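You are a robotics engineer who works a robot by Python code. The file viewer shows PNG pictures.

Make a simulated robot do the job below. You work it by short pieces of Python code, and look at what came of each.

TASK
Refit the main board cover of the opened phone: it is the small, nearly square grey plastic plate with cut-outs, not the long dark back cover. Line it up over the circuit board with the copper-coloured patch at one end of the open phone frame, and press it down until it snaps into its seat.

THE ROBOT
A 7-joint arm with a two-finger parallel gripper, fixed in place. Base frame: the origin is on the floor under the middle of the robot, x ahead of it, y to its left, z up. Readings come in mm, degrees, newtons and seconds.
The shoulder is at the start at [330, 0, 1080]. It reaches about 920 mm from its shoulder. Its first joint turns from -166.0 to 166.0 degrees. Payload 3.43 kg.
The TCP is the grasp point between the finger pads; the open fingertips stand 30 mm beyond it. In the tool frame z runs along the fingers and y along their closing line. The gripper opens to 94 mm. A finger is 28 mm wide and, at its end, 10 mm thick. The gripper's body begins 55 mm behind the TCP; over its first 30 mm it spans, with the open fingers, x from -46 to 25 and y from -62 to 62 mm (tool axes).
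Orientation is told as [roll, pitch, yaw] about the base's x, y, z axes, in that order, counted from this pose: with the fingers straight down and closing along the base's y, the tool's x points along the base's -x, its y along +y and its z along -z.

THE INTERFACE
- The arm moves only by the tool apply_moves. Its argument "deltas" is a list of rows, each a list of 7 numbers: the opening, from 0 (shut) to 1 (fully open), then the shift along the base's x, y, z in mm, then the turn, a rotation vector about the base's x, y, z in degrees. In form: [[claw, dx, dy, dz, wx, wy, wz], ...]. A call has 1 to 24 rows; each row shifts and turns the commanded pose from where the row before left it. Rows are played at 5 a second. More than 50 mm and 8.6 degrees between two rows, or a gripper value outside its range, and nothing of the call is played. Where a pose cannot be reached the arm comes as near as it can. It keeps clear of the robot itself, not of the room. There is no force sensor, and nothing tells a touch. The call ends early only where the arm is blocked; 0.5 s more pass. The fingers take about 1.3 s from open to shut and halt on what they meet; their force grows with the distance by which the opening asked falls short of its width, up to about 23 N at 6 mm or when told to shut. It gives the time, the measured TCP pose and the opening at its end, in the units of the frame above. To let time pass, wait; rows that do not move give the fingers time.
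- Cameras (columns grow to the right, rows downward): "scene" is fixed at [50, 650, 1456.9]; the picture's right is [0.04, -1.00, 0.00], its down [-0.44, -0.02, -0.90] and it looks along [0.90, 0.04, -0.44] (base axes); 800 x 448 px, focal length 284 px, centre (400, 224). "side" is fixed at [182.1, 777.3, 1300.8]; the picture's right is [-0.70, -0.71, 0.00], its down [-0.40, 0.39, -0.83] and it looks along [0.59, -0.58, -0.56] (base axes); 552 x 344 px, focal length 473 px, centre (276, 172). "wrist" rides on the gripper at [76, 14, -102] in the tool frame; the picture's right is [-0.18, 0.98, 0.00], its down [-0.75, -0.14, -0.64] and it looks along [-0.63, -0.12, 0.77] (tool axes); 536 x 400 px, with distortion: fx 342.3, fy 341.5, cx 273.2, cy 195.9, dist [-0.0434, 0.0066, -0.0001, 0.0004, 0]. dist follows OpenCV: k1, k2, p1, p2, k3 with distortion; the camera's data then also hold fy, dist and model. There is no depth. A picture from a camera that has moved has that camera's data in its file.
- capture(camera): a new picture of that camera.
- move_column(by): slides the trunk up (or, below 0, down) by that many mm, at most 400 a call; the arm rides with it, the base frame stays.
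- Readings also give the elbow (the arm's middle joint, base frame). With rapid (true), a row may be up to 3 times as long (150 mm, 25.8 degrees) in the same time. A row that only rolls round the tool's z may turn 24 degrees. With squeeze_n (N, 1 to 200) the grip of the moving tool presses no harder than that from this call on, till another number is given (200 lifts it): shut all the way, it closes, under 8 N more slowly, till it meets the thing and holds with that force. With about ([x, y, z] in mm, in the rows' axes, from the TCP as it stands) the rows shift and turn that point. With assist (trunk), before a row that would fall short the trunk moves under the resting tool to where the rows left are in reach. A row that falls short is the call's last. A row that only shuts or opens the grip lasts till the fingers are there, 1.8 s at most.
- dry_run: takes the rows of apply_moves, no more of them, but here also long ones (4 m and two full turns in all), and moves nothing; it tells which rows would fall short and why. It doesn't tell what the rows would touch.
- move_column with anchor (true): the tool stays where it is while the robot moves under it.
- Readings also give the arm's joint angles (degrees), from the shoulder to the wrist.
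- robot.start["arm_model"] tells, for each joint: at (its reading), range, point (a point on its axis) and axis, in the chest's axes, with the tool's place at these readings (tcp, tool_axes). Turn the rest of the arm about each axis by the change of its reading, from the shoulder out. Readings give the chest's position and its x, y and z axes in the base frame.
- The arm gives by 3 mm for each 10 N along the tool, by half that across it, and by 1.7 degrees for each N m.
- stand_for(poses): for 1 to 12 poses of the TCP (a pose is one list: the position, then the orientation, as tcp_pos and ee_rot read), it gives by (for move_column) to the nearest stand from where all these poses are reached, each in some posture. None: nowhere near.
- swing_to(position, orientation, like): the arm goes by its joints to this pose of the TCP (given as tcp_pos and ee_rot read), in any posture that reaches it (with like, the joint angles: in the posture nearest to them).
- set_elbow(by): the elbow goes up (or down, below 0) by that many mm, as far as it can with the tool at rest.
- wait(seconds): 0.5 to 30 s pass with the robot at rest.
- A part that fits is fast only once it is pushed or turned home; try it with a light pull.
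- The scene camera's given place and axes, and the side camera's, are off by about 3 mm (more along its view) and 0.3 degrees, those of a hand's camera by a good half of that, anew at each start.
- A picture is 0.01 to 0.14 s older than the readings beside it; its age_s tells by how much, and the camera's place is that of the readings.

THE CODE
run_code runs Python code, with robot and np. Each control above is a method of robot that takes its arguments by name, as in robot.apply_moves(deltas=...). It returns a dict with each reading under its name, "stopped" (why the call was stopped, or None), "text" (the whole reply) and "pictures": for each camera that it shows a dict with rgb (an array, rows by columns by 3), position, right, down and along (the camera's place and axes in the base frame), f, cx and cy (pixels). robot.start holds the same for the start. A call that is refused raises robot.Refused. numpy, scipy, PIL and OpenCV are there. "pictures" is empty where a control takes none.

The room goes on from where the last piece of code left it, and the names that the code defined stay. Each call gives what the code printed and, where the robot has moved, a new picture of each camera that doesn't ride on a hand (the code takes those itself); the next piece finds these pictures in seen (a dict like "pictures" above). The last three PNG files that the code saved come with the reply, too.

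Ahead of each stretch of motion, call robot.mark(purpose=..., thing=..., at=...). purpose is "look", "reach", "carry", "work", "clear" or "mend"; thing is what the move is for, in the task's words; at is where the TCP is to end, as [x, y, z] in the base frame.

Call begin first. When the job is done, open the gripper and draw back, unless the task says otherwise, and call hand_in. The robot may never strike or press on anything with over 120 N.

Request:
begin()

```text
The code runs in /workdir/runs/start0.
t: 0.0
tcp_pos: [524.4, 149.4, 958.2]
ee_rot: [0.1, 0.1, 0.1]
gripper_width: 94.0
joint angles: [-101.3, 89.0, 72.4, 138.6, -102.7, -102.3, -38.6]
elbow: [292.6, 369.4, 1087.4]
trunk travel left (down, up): [-275.0, 335.0]
chest position: [329.5, -0.3, 1080.4]
chest axes: [[1.0, 0.0004, -0.0001], [-0.0004, 1.0, -0.0001], [0.0001, 0.0001, 1.0]]
at 0 s; pictures: scene, side
```

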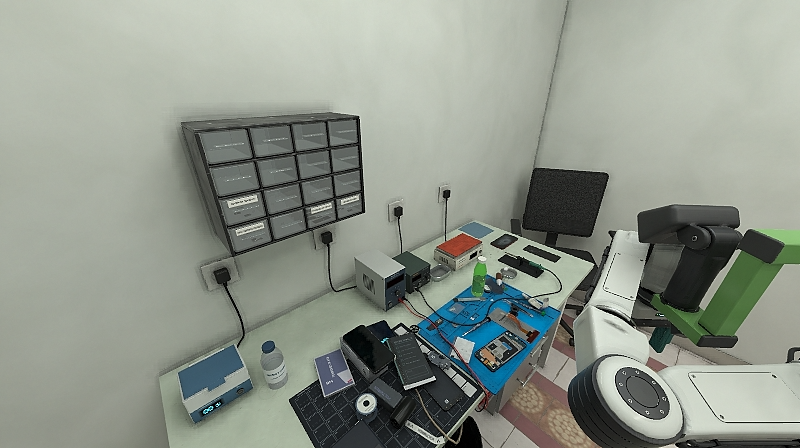

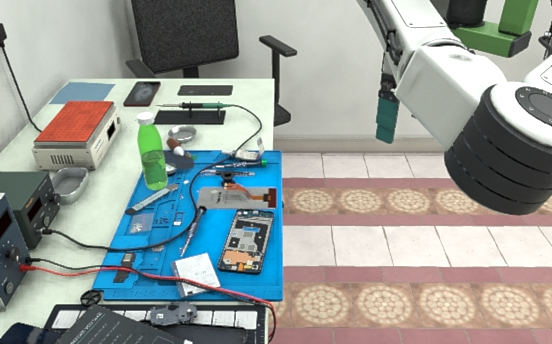

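```python
from PIL import Image
import cv2, json
print(robot.start.keys())
print(robot.start['text'])
print(robot.start['arm_model'])
for k,p in robot.start['pictures'].items():
    print(k,{a:b for a,b in p.items() if a!='rgb'})
def crop(p,box,s,name):
    im=Image.fromarray(p['rgb'] if isinstance(p,dict) else p).crop(box)
    im=im.resize((int(im.width*s),int(im.height*s)),Image.LANCZOS); im.save(name)
P0=robot.start['pictures']
crop(P0['side'],(80,130,300,320),5,'a.png')
crop(P0['scene'],(400,260,580,400),6,'b.png')
r=robot.capture(camera='wrist')
w=r['pictures']['wrist']
print({a:b for a,b in w.items() if a!='rgb'})
crop(w,(0,0,536,400),2,'c.png')
```

```text
dict_keys(['stopped', 'text', 't', 'tcp_pos', 'ee_rot', 'gripper_width', 'joint angles', 'elbow', 'trunk travel left (down, up)', 'chest position', 'chest axes', 'pictures', 'arm_model'])
t: 0.0
tcp_pos: [524.4, 149.4, 958.2]
ee_rot: [0.1, 0.1, 0.1]
gripper_width: 94.0
joint angles: [-101.3, 89.0, 72.4, 138.6, -102.7, -102.3, -38.6]
elbow: [292.6, 369.4, 1087.4]
trunk travel left (down, up): [-275.0, 335.0]
chest position: [329.5, -0.3, 1080.4]
chest axes: [[1.0, 0.0004, -0.0001], [-0.0004, 1.0, -0.0001], [0.0001, 0.0001, 1.0]]
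{'at': [-101.32, 88.98, 72.43, 138.65, -102.71, -102.26, -38.57], 'range': [[-164.0, 164.0], [-66.0, 124.0], [-147.0, 147.0], [2.0, 147.0], [-164.0, 164.0], [-115.0, 115.0], [-172.0, 172.0]], 'point': [[-0.1, -0.1, 100.3], [-0.1, -0.1, 0.3], [-22.0, 109.0, -1.7], [-37.9, 370.8, 5.0], [64.0, 336.4, 35.5], [194.7, 149.7, 83.1], [194.7, 149.7, 13.1]], 'axis': [[0.0001, 0.0001, -1.0], [0.9805, 0.1964, 0.0001], [-0.1963, 0.9804, -0.0177], [0.2995, 0.0428, -0.9531], [0.7642, -0.6088, 0.2128], [-0.6231, -0.7822, -0.0001], [0.0003, -0.0002, -1.0]], 'slides': [False, False, False, False, False, False, False], 'tcp': [194.7, 149.6, -121.9], 'tool_axes': [[-1.0, -0.0006, -0.0003], [-0.0006, 1.0, -0.0002], [0.0003, -0.0002, -1.0]]}
scene {'position': array([  50. ,  650. , 1456.9]), 'right': array([ 0.0427, -0.9991,  0.    ]), 'down': array([-0.4363, -0.0187, -0.8996]), 'along': array([ 0.8988,  0.0384, -0.4367]), 'f': 283.8, 'cx': 400.0, 'cy': 224.0, 'age_s': 0.018}
wrist {'position': array([ 447.3,  164.1, 1060.1]), 'right': array([ 1.821e-01,  9.833e-01, -4.000e-04]), 'down': array([ 0.7547, -0.1394,  0.6411]), 'along': array([ 0.6303, -0.117 , -0.7675]), 'f': 342.3, 'cx': 273.2, 'cy': 195.9, 'fy': 341.5, 'dist': array([-0.0434,  0.0066, -0.0001,  0.0004,  0.    ]), 'model': 'radial', 'age_s': 0.03}
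side {'position': array([ 182.1,  777.3, 1300.8]), 'right': array([-0.7023, -0.7118,  0.    ]), 'down': array([-0.3975,  0.3922, -0.8296]), 'along': array([ 0.5905, -0.5826, -0.5584]), 'f': 472.6, 'cx': 276.0, 'cy': 172.0, 'age_s': 0.024}
{'position': array([ 447.3,  164.1, 1060.1]), 'right': array([ 1.821e-01,  9.833e-01, -4.000e-04]), 'down': array([ 0.7547, -0.1394,  0.6411]), 'along': array([ 0.6303, -0.117 , -0.7675]), 'f': 342.3, 'cx': 273.2, 'cy': 195.9, 'fy': 341.5, 'dist': array([-0.0434,  0.0066, -0.0001,  0.0004,  0.    ]), 'model': 'radial', 'age_s': 0.03}
at 0 s; pictures: a.png, b.png, c.png
```

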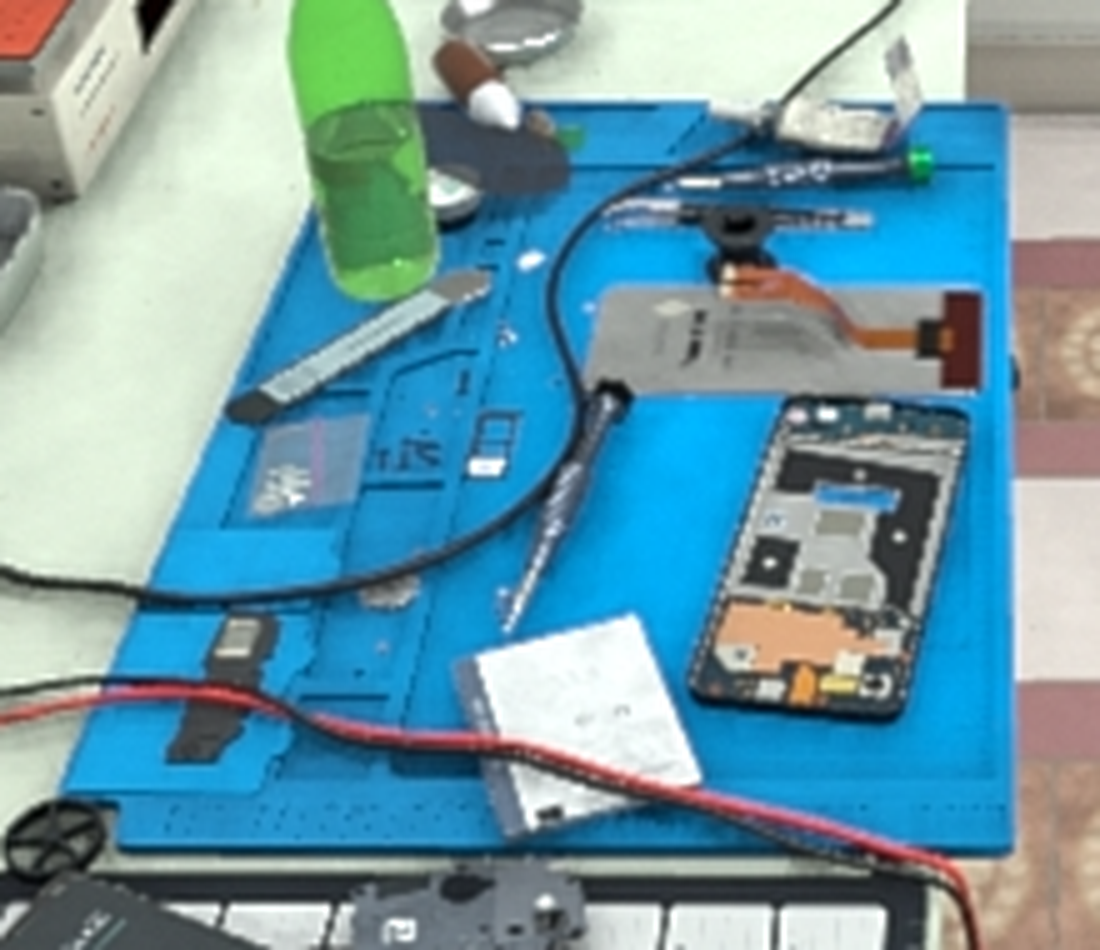

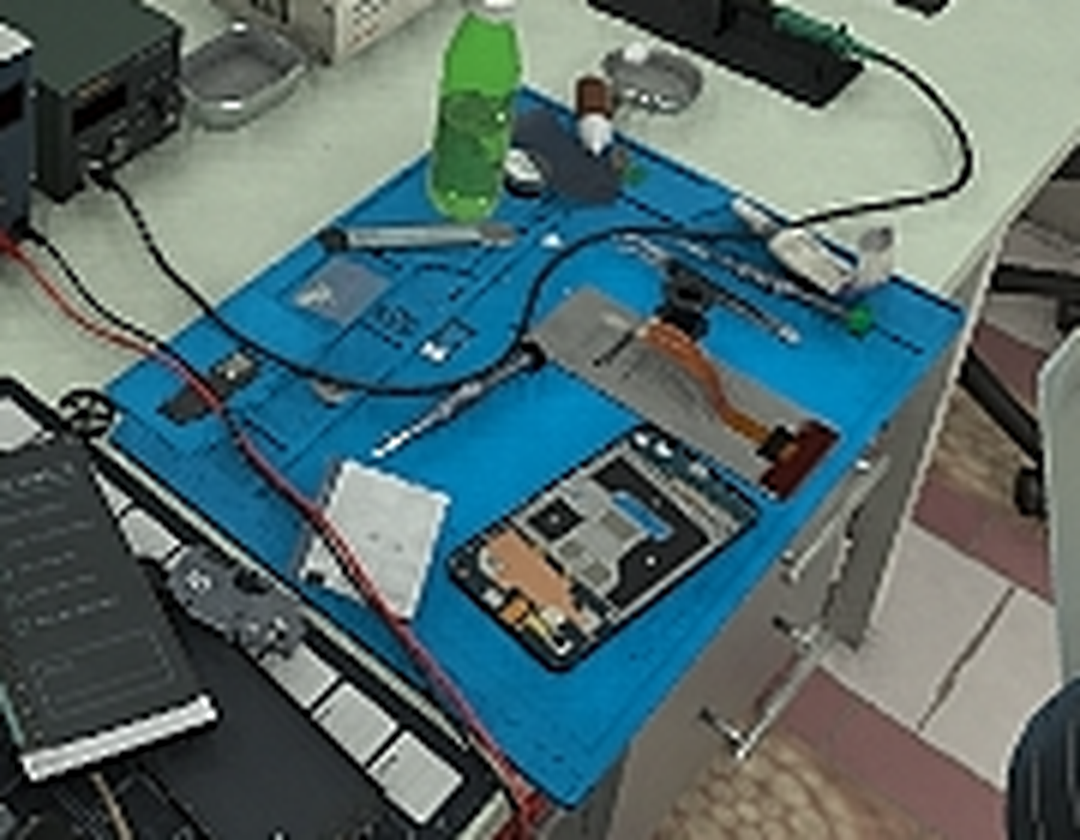

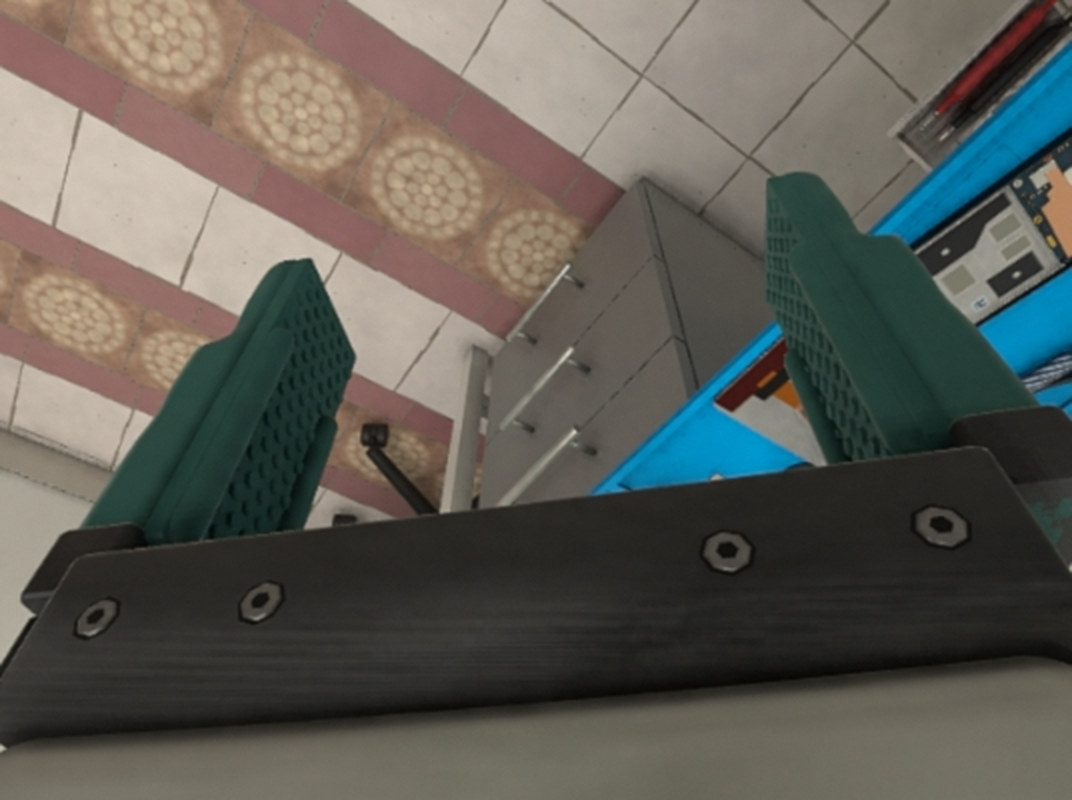

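```python
crop(P0['side'],(110,240,290,344),6,'a.png')
crop(P0['scene'],(380,320,500,430),9,'b.png')
crop(P0['side'],(200,195,290,285),11,'c.png')
```

```text
at 0 s; pictures: a.png, b.png, c.png
```

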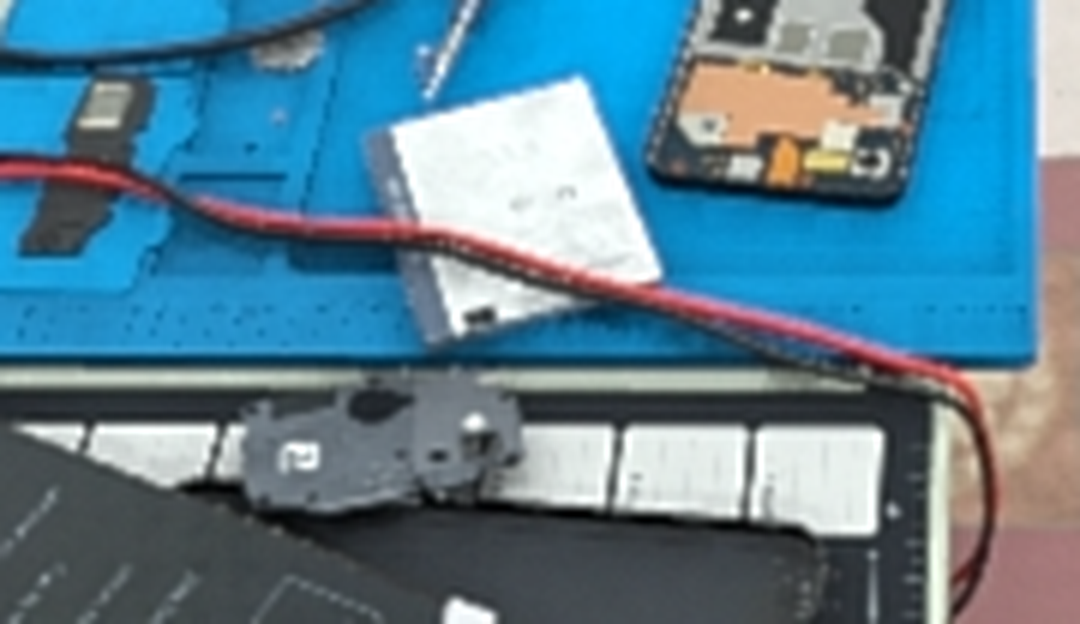

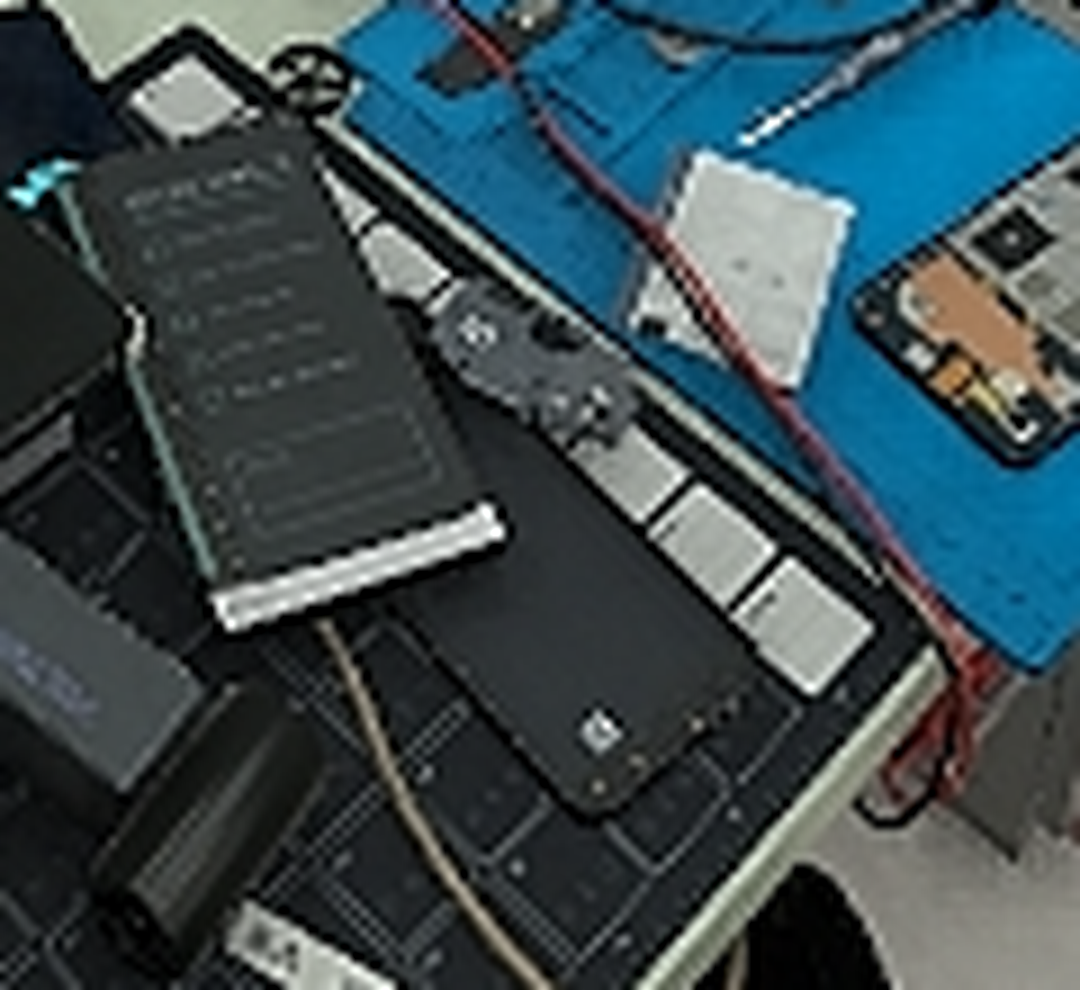

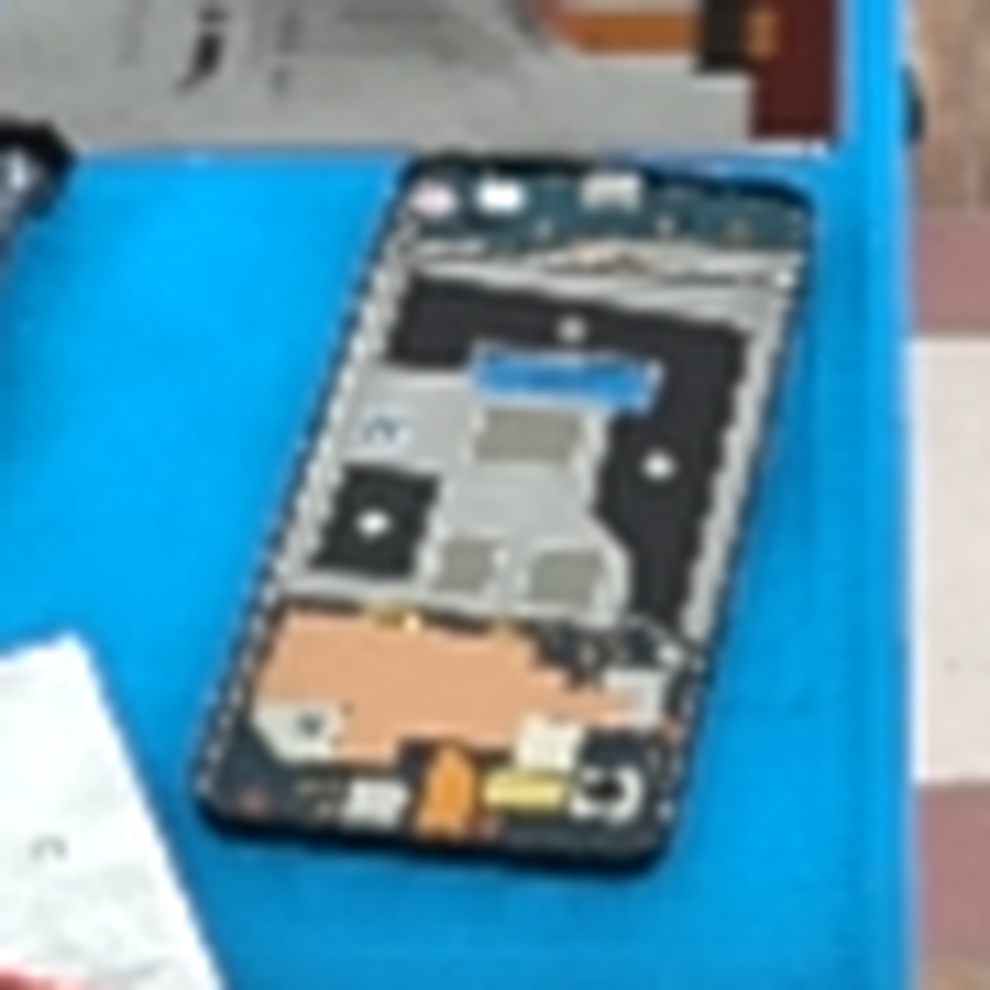

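```python
def ray(p,u,v):
    if 'dist' in p and p['dist'] is not None:
        K=np.array([[p['f'],0,p['cx']],[0,p['fy'],p['cy']],[0,0,1]])
        x,y=cv2.undistortPoints(np.array([[[u,v]]],float),K,np.array(p['dist']))[0,0]
    else:
        x=(u-p['cx'])/p['f']; y=(v-p['cy'])/p['f']
    d=x*np.array(p['right'])+y*np.array(p['down'])+np.array(p['along'])
    return np.array(p['position'],float), d/np.linalg.norm(d)
def tri(obs):
    A=np.zeros((3,3));b=np.zeros(3);R=[]
    for p,u,v in obs:
        o,d=ray(p,u,v);M=np.eye(3)-np.outer(d,d);A+=M;b+=M@o;R.append((o,M))
    X=np.linalg.solve(A,b)
    return X,[float(np.linalg.norm(M@(X-o))) for o,M in R]
def onz(p,u,v,z):
    o,d=ray(p,u,v);return o+d*(z-o[2])/d[2]
def proj(p,X):
    X=np.atleast_2d(X)-np.array(p['position'])
    c=np.stack([X@p['right'],X@p['down'],X@p['along']],1)
    x=c[:,0]/c[:,2];y=c[:,1]/c[:,2]
    if 'dist' in p:
        k1,k2,p1,p2,k3=p['dist'];r2=x*x+y*y;f=1+k1*r2+k2*r2**2+k3*r2**3
        x,y=x*f+2*p1*x*y+p2*(r2+2*x*x),y*f+p1*(r2+2*y*y)+2*p2*x*y
    return np.stack([x*p['f']+p['cx'],y*p.get('fy',p['f'])+p['cy']],1)
np.set_printoptions(precision=2,suppress=True,linewidth=150)
S,C=P0['side'],P0['scene']
def s6(u,v):return (S,110+u/6,240+v/6)
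def c9(u,v):return (C,380+u/9,320+v/9)
def s11(u,v):return (S,200+u/11,195+v/11)
def c6(u,v):return (C,400+u/6,260+v/6)
for n,o in dict(qr=[s6(300,457),c9(478,330)],hole=[s6(378,402),c9(555,332)],hole2=[s6(475,430),c9(597,400)],
  wtile=[s6(883,428),c9(876,625)],wtile2=[s6(878,535),c9(815,697)],bat1=[s6(580,75),c9(853,207)],bat2=[s6(662,278),c9(797,388)],
  matc=[s6(1035,362),c9(1035,670)],dot1=[s11(372,521),c6(556,517)],dot2=[s11(657,465),c6(652,561)],ph_a=[s11(252,800),c9(875,318)],org=[s11(447,795),c9(955,375)],
  ph_c=[s11(432,198),c6(645,435)]).items():
    print(n,*tri(o))
```

```text
qr [627.49 578.22 743.57] [3.77326551789202, 3.7732655178921046]
hole [633.76 552.3  736.45] [3.6542857771512725, 3.6542857771512063]
hole2 [606.26 541.79 740.31] [3.3970400369724105, 3.3970400369726823]
wtile [538.14 467.47 736.32] [3.1353679415750557, 3.135367941575224]
wtile2 [516.74 488.94 734.59] [3.326125110639357, 3.32612511063936]
bat1 [690.33 444.47 736.35] [2.5182883045139266, 2.5182883045137223]
bat2 [612.37 477.86 740.97] [3.7514874307040786, 3.751487430703866]
matc [528.63 423.41 732.81] [3.296082934889791, 3.2960829348896716]
dot1 [684.17 390.07 730.28] [3.849773023120825, 3.8497730231207195]
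dot2 [660.96 348.09 729.6 ] [2.8769304579057535, 2.8769304579059702]
ph_a [646.02 445.61 733.96] [3.436306760049898, 3.436306760049859]
org [625.86 424.05 733.82] [3.1063332464577456, 3.106333246457801]
ph_c [742.56 327.1  728.23] [4.2027357020321165, 4.202735702032359]
at 0 s; pictures: none, as the robot has not moved
```

```python
def ortho(p,cx,cy,z,half,res,name=None,grid=None,interp=cv2.INTER_CUBIC):
    # image: up=+x, left=+y ; res px per mm
    n=int(2*half*res)
    r,c=np.mgrid[0:n,0:n]
    X=np.stack([cx+half-(r+.5)/res,cy+half-(c+.5)/res,np.full(r.shape,float(z))],-1).reshape(-1,3)
    uv=proj(p,X).reshape(n,n,2).astype(np.float32)
    im=cv2.remap(p['rgb'],uv[...,0],uv[...,1],interp)
    if grid:
        im=im.copy()
        for x in np.arange(np.ceil((cx-half)/grid)*grid,cx+half,grid):
            rr=int((cx+half-x)*res);cv2.line(im,(0,rr),(12,rr),(255,255,0),1);cv2.putText(im,'%d'%x,(14,rr+4),0,.4,(255,255,0),1)
            for y in np.arange(np.ceil((cy-half)/grid)*grid,cy+half,grid):
                cc=int((cy+half-y)*res);cv2.drawMarker(im,(cc,rr),(255,0,255),cv2.MARKER_CROSS,5,1)
        for y in np.arange(np.ceil((cy-half)/grid)*grid,cy+half,grid):
            cc=int((cy+half-y)*res);cv2.line(im,(cc,0),(cc,12),(255,255,0),1);cv2.putText(im,'%d'%y,(cc-12,24),0,.4,(255,255,0),1)
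    if name: Image.fromarray(im).save(name)
    return im
ortho(S,650,470,735,200,2.5,'a.png',50);ortho(C,650,470,735,200,2.5,'b.png',50);
```

```text
at 0 s; pictures: a.png, b.png
```

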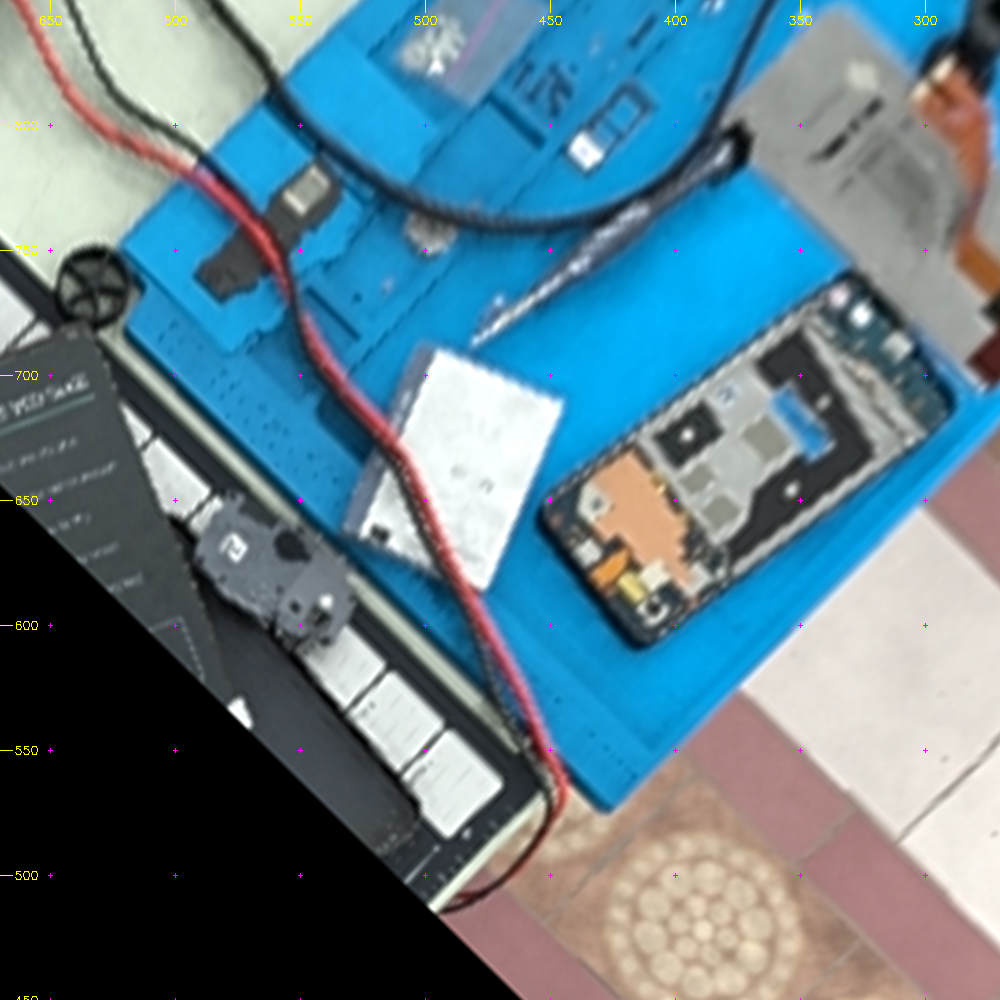

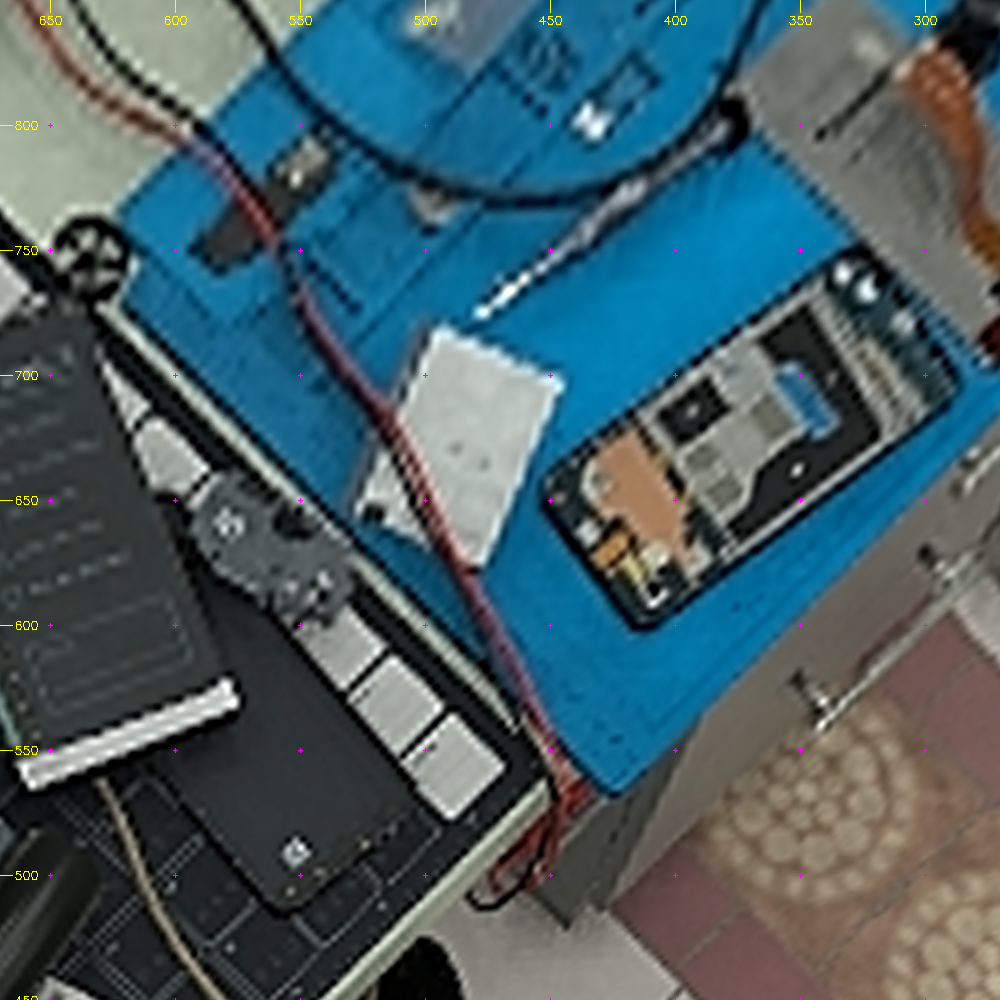

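```python
crop(C,(270,300,510,448),5,'a.png')
crop(S,(0,60,300,344),4,'b.png')
crop(S,(140,292,210,336),15,'c.png')
```

```text
at 0 s; pictures: a.png, b.png, c.png
```

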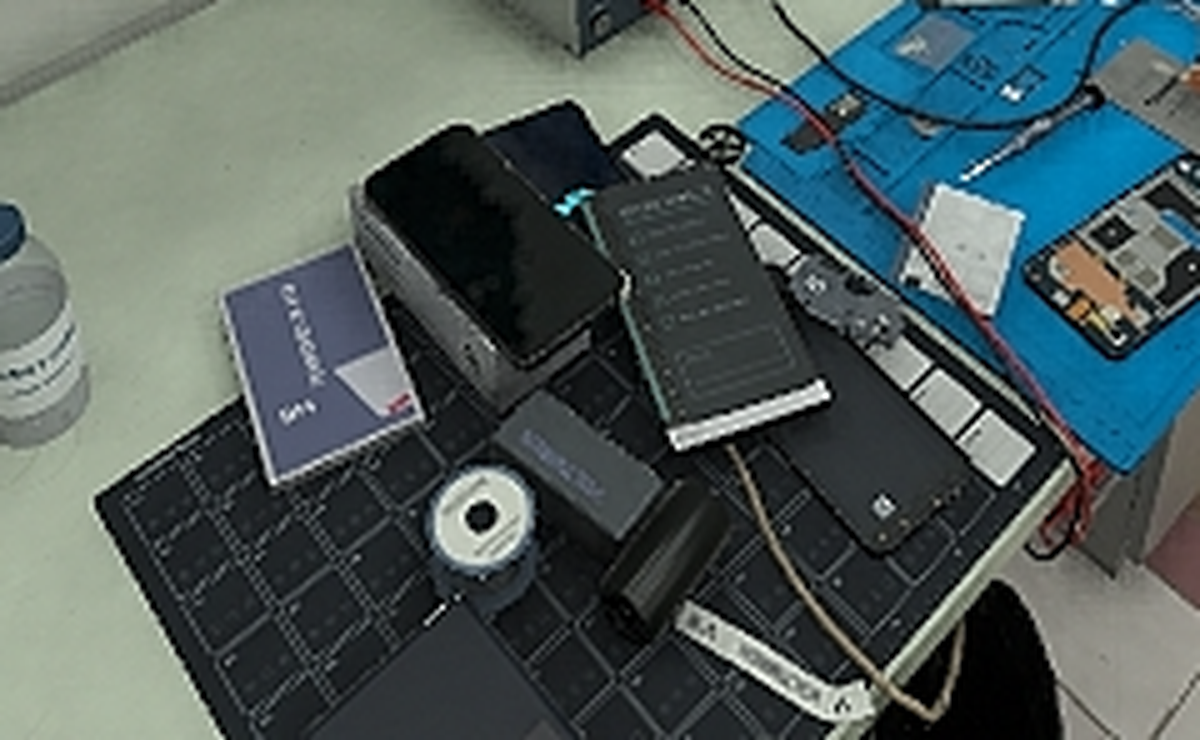

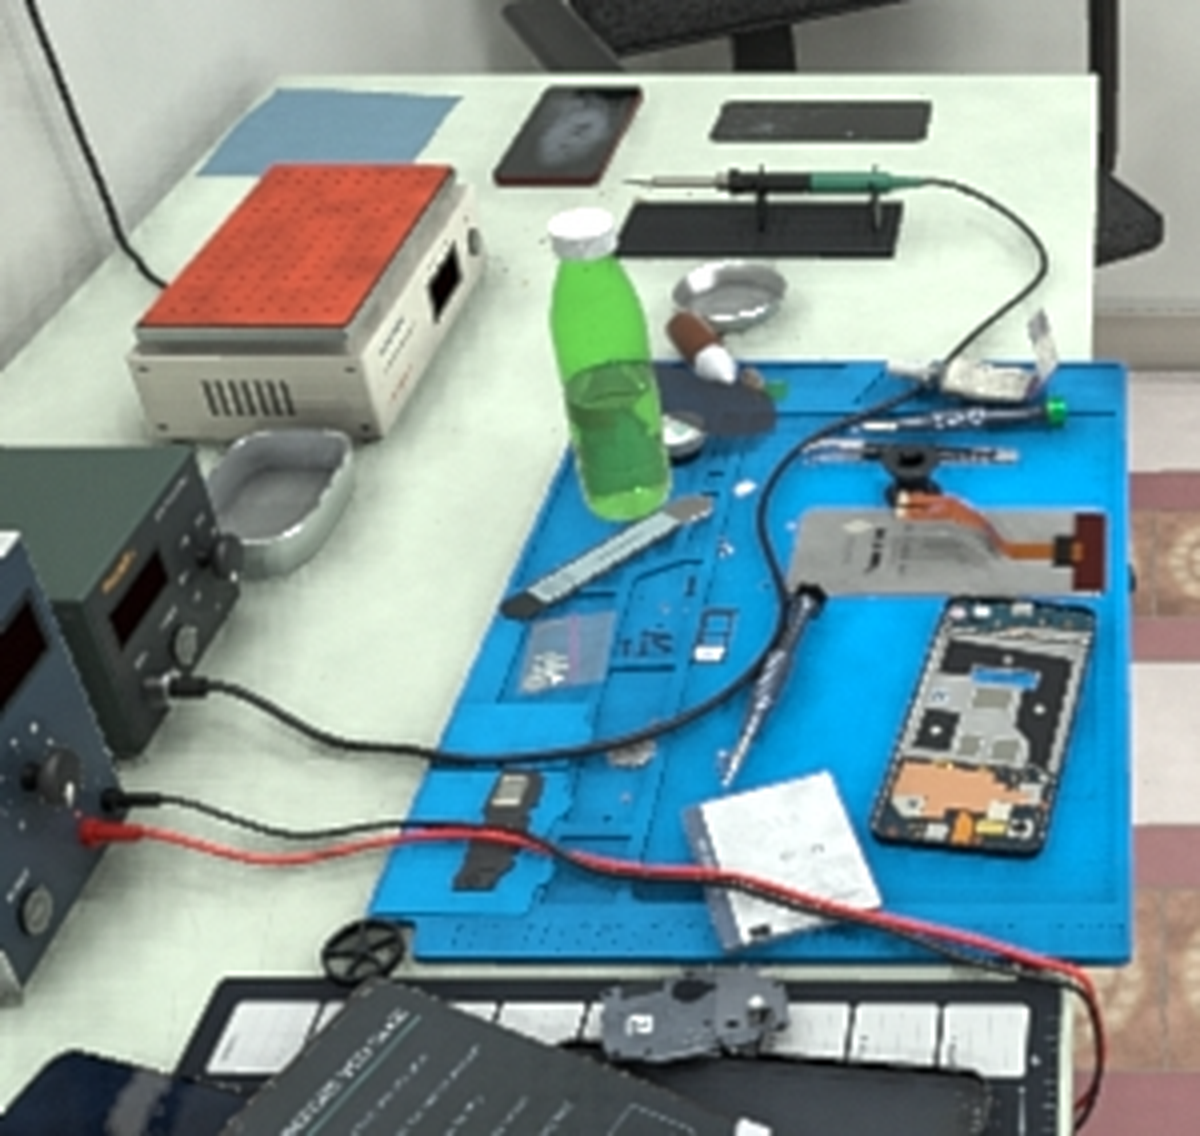

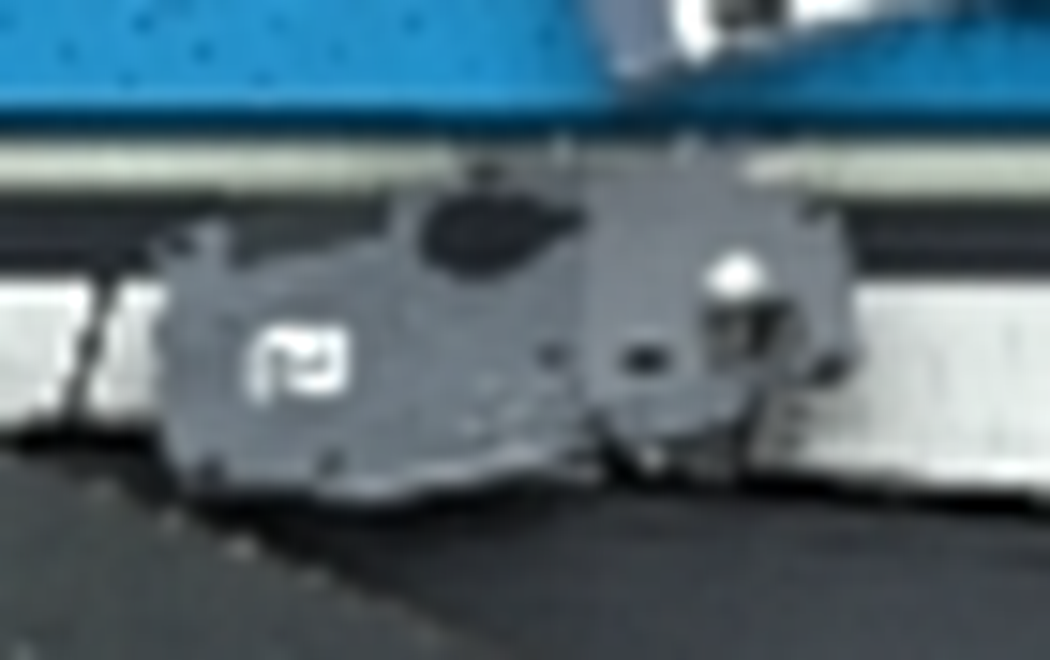

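```python
from scipy.spatial.transform import Rotation as Rot
R0=np.diag([-1.,1,-1])
def Rof(e): return Rot.from_euler('xyz',e,degrees=True)
cmd=dict(p=np.array(robot.start['tcp_pos'],float),R=Rof([0,0,0]),g=1.0)
last=robot.start
def plan(p,e=None,g=None,n=None,v=35.,w=6.5,start=None):
    st=start or cmd
    p=np.array(p,float);R=st['R'] if e is None else (e if isinstance(e,Rot) else Rof(e));g=st['g'] if g is None else g
    d=p-st['p'];rv=np.degrees((R*st['R'].inv()).as_rotvec())
    if n is None: n=int(max(2,np.ceil(1.5*np.linalg.norm(d)/v),np.ceil(1.5*np.linalg.norm(rv)/w)))
    t=np.linspace(0,1,n+1);s=3*t**2-2*t**3
    rows=[[float(st['g']+(g-st['g'])*s[i+1])]+list(map(float,d*(s[i+1]-s[i])))+list(map(float,rv*(s[i+1]-s[i]))) for i in range(n)]
    return rows,dict(p=p,R=R,g=g)
def play(rows,end,**kw):
    global last
    last=robot.apply_moves(deltas=rows,**kw);cmd.update(end)
    print(last['text']);return last
def go(p,e=None,g=None,n=None,v=35.,w=6.5,**kw):
    rows,end=plan(p,e,g,n,v,w);return play(rows,end,**kw)
W={}
def shot(name,s=2,f='w.png'):
    r=robot.capture(camera='wrist');p=r['pictures']['wrist']
    p['tcp']=np.array(r.get('tcp_pos',last['tcp_pos']));p['rot']=np.array(r.get('ee_rot',last['ee_rot']));p['gw']=r.get('gripper_width',last['gripper_width']);W[name]=p
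    if f: crop(p,(0,0,536,400),s,f)
    return p
print(r.keys(), r['text'])
r1,e1=plan([605,392,835],[0,0,42],v=45)
r2,e2=plan([612,548,815],[0,0,55],start=e1,v=45)
r3,e3=plan([618,560,762],[0,0,55],start=e2,v=45)
print(len(r1),len(r2),len(r3))
print(robot.dry_run(deltas=r1+r2+r3)['text'])
for n,o in dict(cab=[s6(650,287),c9(790,398)],box=[s6(470,603),c9(492,507)]).items(): print(n,*tri(o))
```

```text
dict_keys(['stopped', 'text', 'taken', 'pictures']) taken
10 6 2
every row is in reach
cab [616.47 478.51 733.13] [2.434568369384947, 2.4345683693849973]
box [551.63 580.   762.11] [3.6495078273403316, 3.6495078273404737]
at 0 s; pictures: scene, side
```

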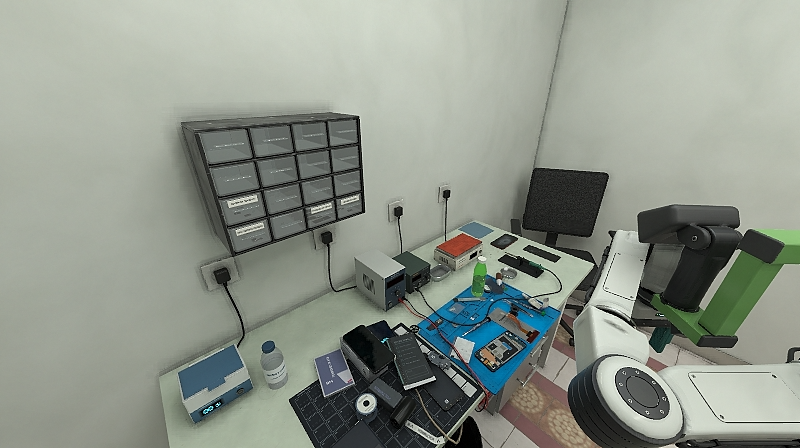

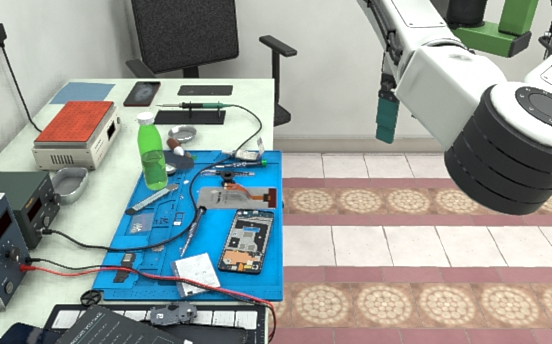

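```python
robot.mark(purpose='reach',thing='main board cover',at=[618,560,765])
go([610,405,820],[0,0,42],g=0.9,v=45)
p=shot('ph1');print(p['position'],p['age_s'])
ortho(p,640,410,735,60,8,'a.png',10);
```

```text
t: 2.9
tcp_pos: [610.3, 406.0, 818.5]
ee_rot: [0.2, -0.2, 42.3]
gripper_width: 84.7
joint angles: [-103.3, 82.5, 90.8, 92.0, -82.3, -89.4, -31.0]
elbow: [281.3, 364.6, 1032.8]
joints allow a turn about the tool's z of: [200.0, -150.0]
trunk travel left (down, up): [-275.0, 335.0]
chest position: [329.5, -0.9, 1082.2]
chest axes: [[1.0, 0.0, -0.0001], [0.0, 1.0, -0.0001], [0.0001, 0.0001, 1.0]]
[544.6 364.4 921.6] 0.033
at 3 s; pictures: scene, side, w.png, a.png
```

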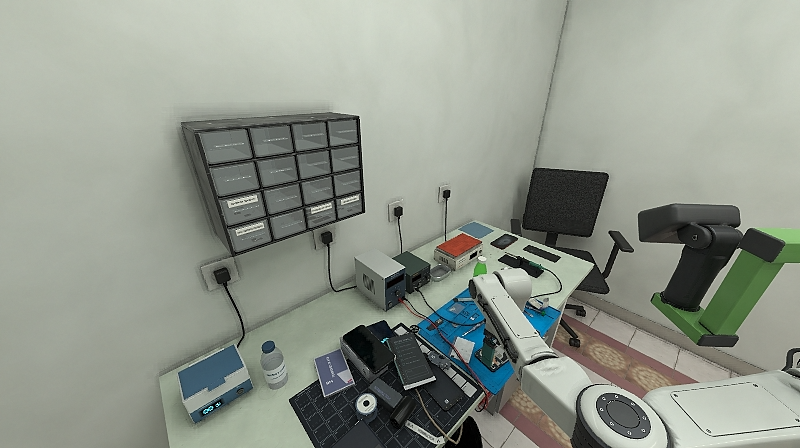

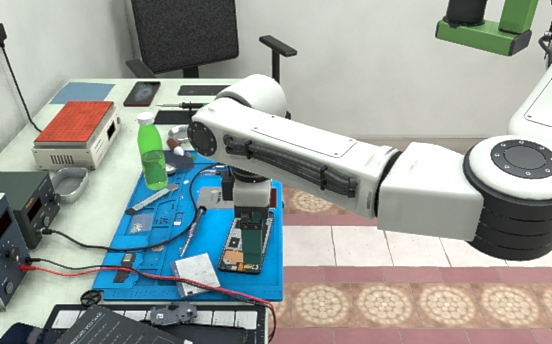

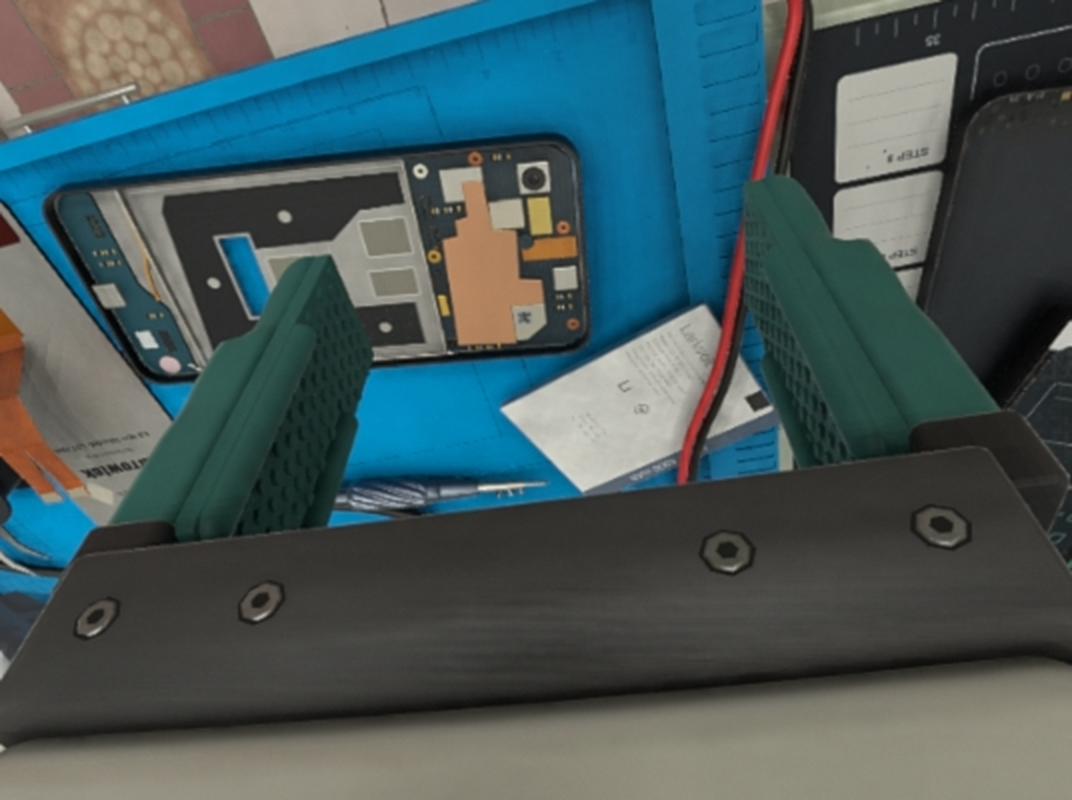

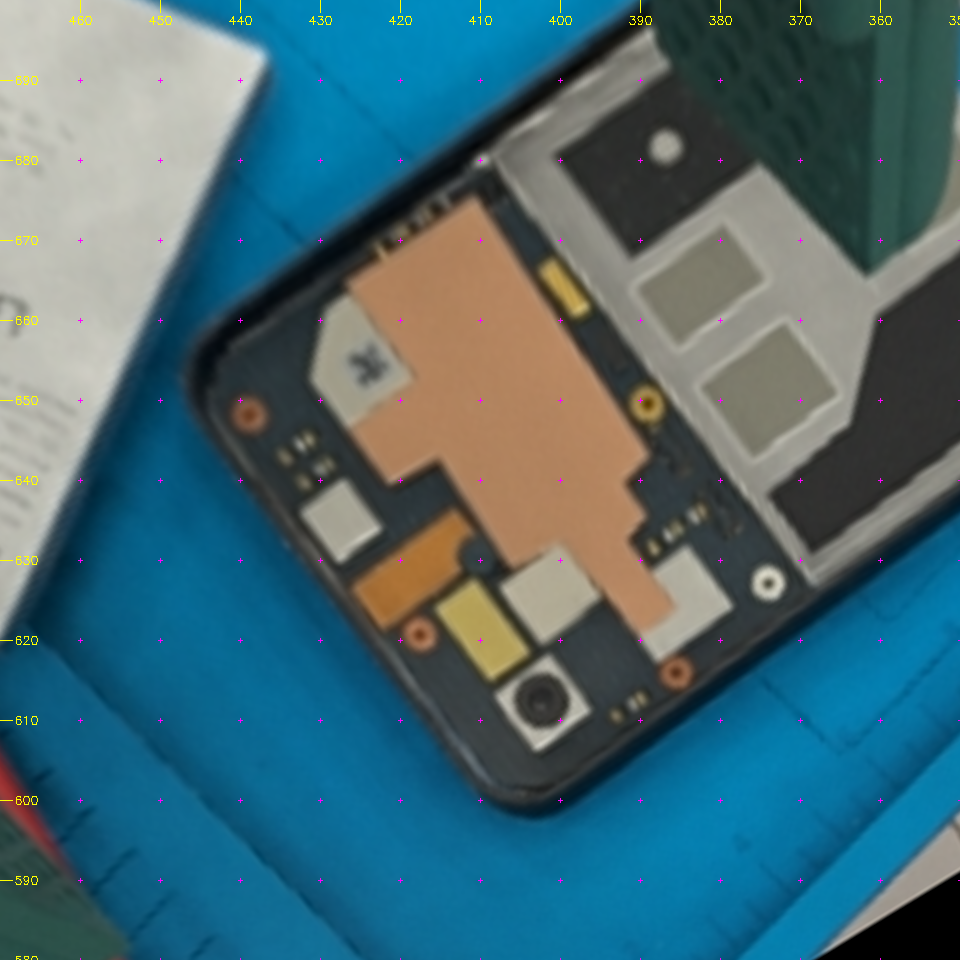

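```python
def shots(name,n=6,s=2,f='w.png'):
    ims=[]
    for i in range(n):
        p=shot(name,f=None);ims.append(p['rgb'].astype(np.float32))
    p['rgb']=np.clip(np.mean(ims,0)+.5,0,255).astype(np.uint8)
    if f: crop(p,(0,0,536,400),s,f)
    return p
p=shots('ph1',f=None);print(p['position'])
crop(p,(190,55,310,190),8,'b.png')
go([606,540,820],[0,0,52],g=0.85,v=40)
p=shots('cv1');print(p['position'],p['age_s'])
ortho(p,620,555,738,60,8,'a.png',10);
```

```text
[544.6 364.4 921.6]
t: 4.5
tcp_pos: [606.7, 541.8, 820.3]
ee_rot: [-0.2, 0.2, 51.9]
gripper_width: 80.6
joint angles: [-96.7, 83.0, 87.3, 60.7, -82.8, -89.0, -15.7]
elbow: [323.2, 369.2, 1035.2]
joints allow a turn about the tool's z of: [180.0, -150.0]
trunk travel left (down, up): [-275.0, 335.0]
chest position: [330.2, -0.2, 1080.4]
chest axes: [[1.0, 0.0, -0.0001], [0.0, 1.0, -0.0002], [0.0001, 0.0002, 1.0]]
[548.1 491.  922.5] 0.044
at 5 s; pictures: scene, side, b.png, w.png, a.png
```

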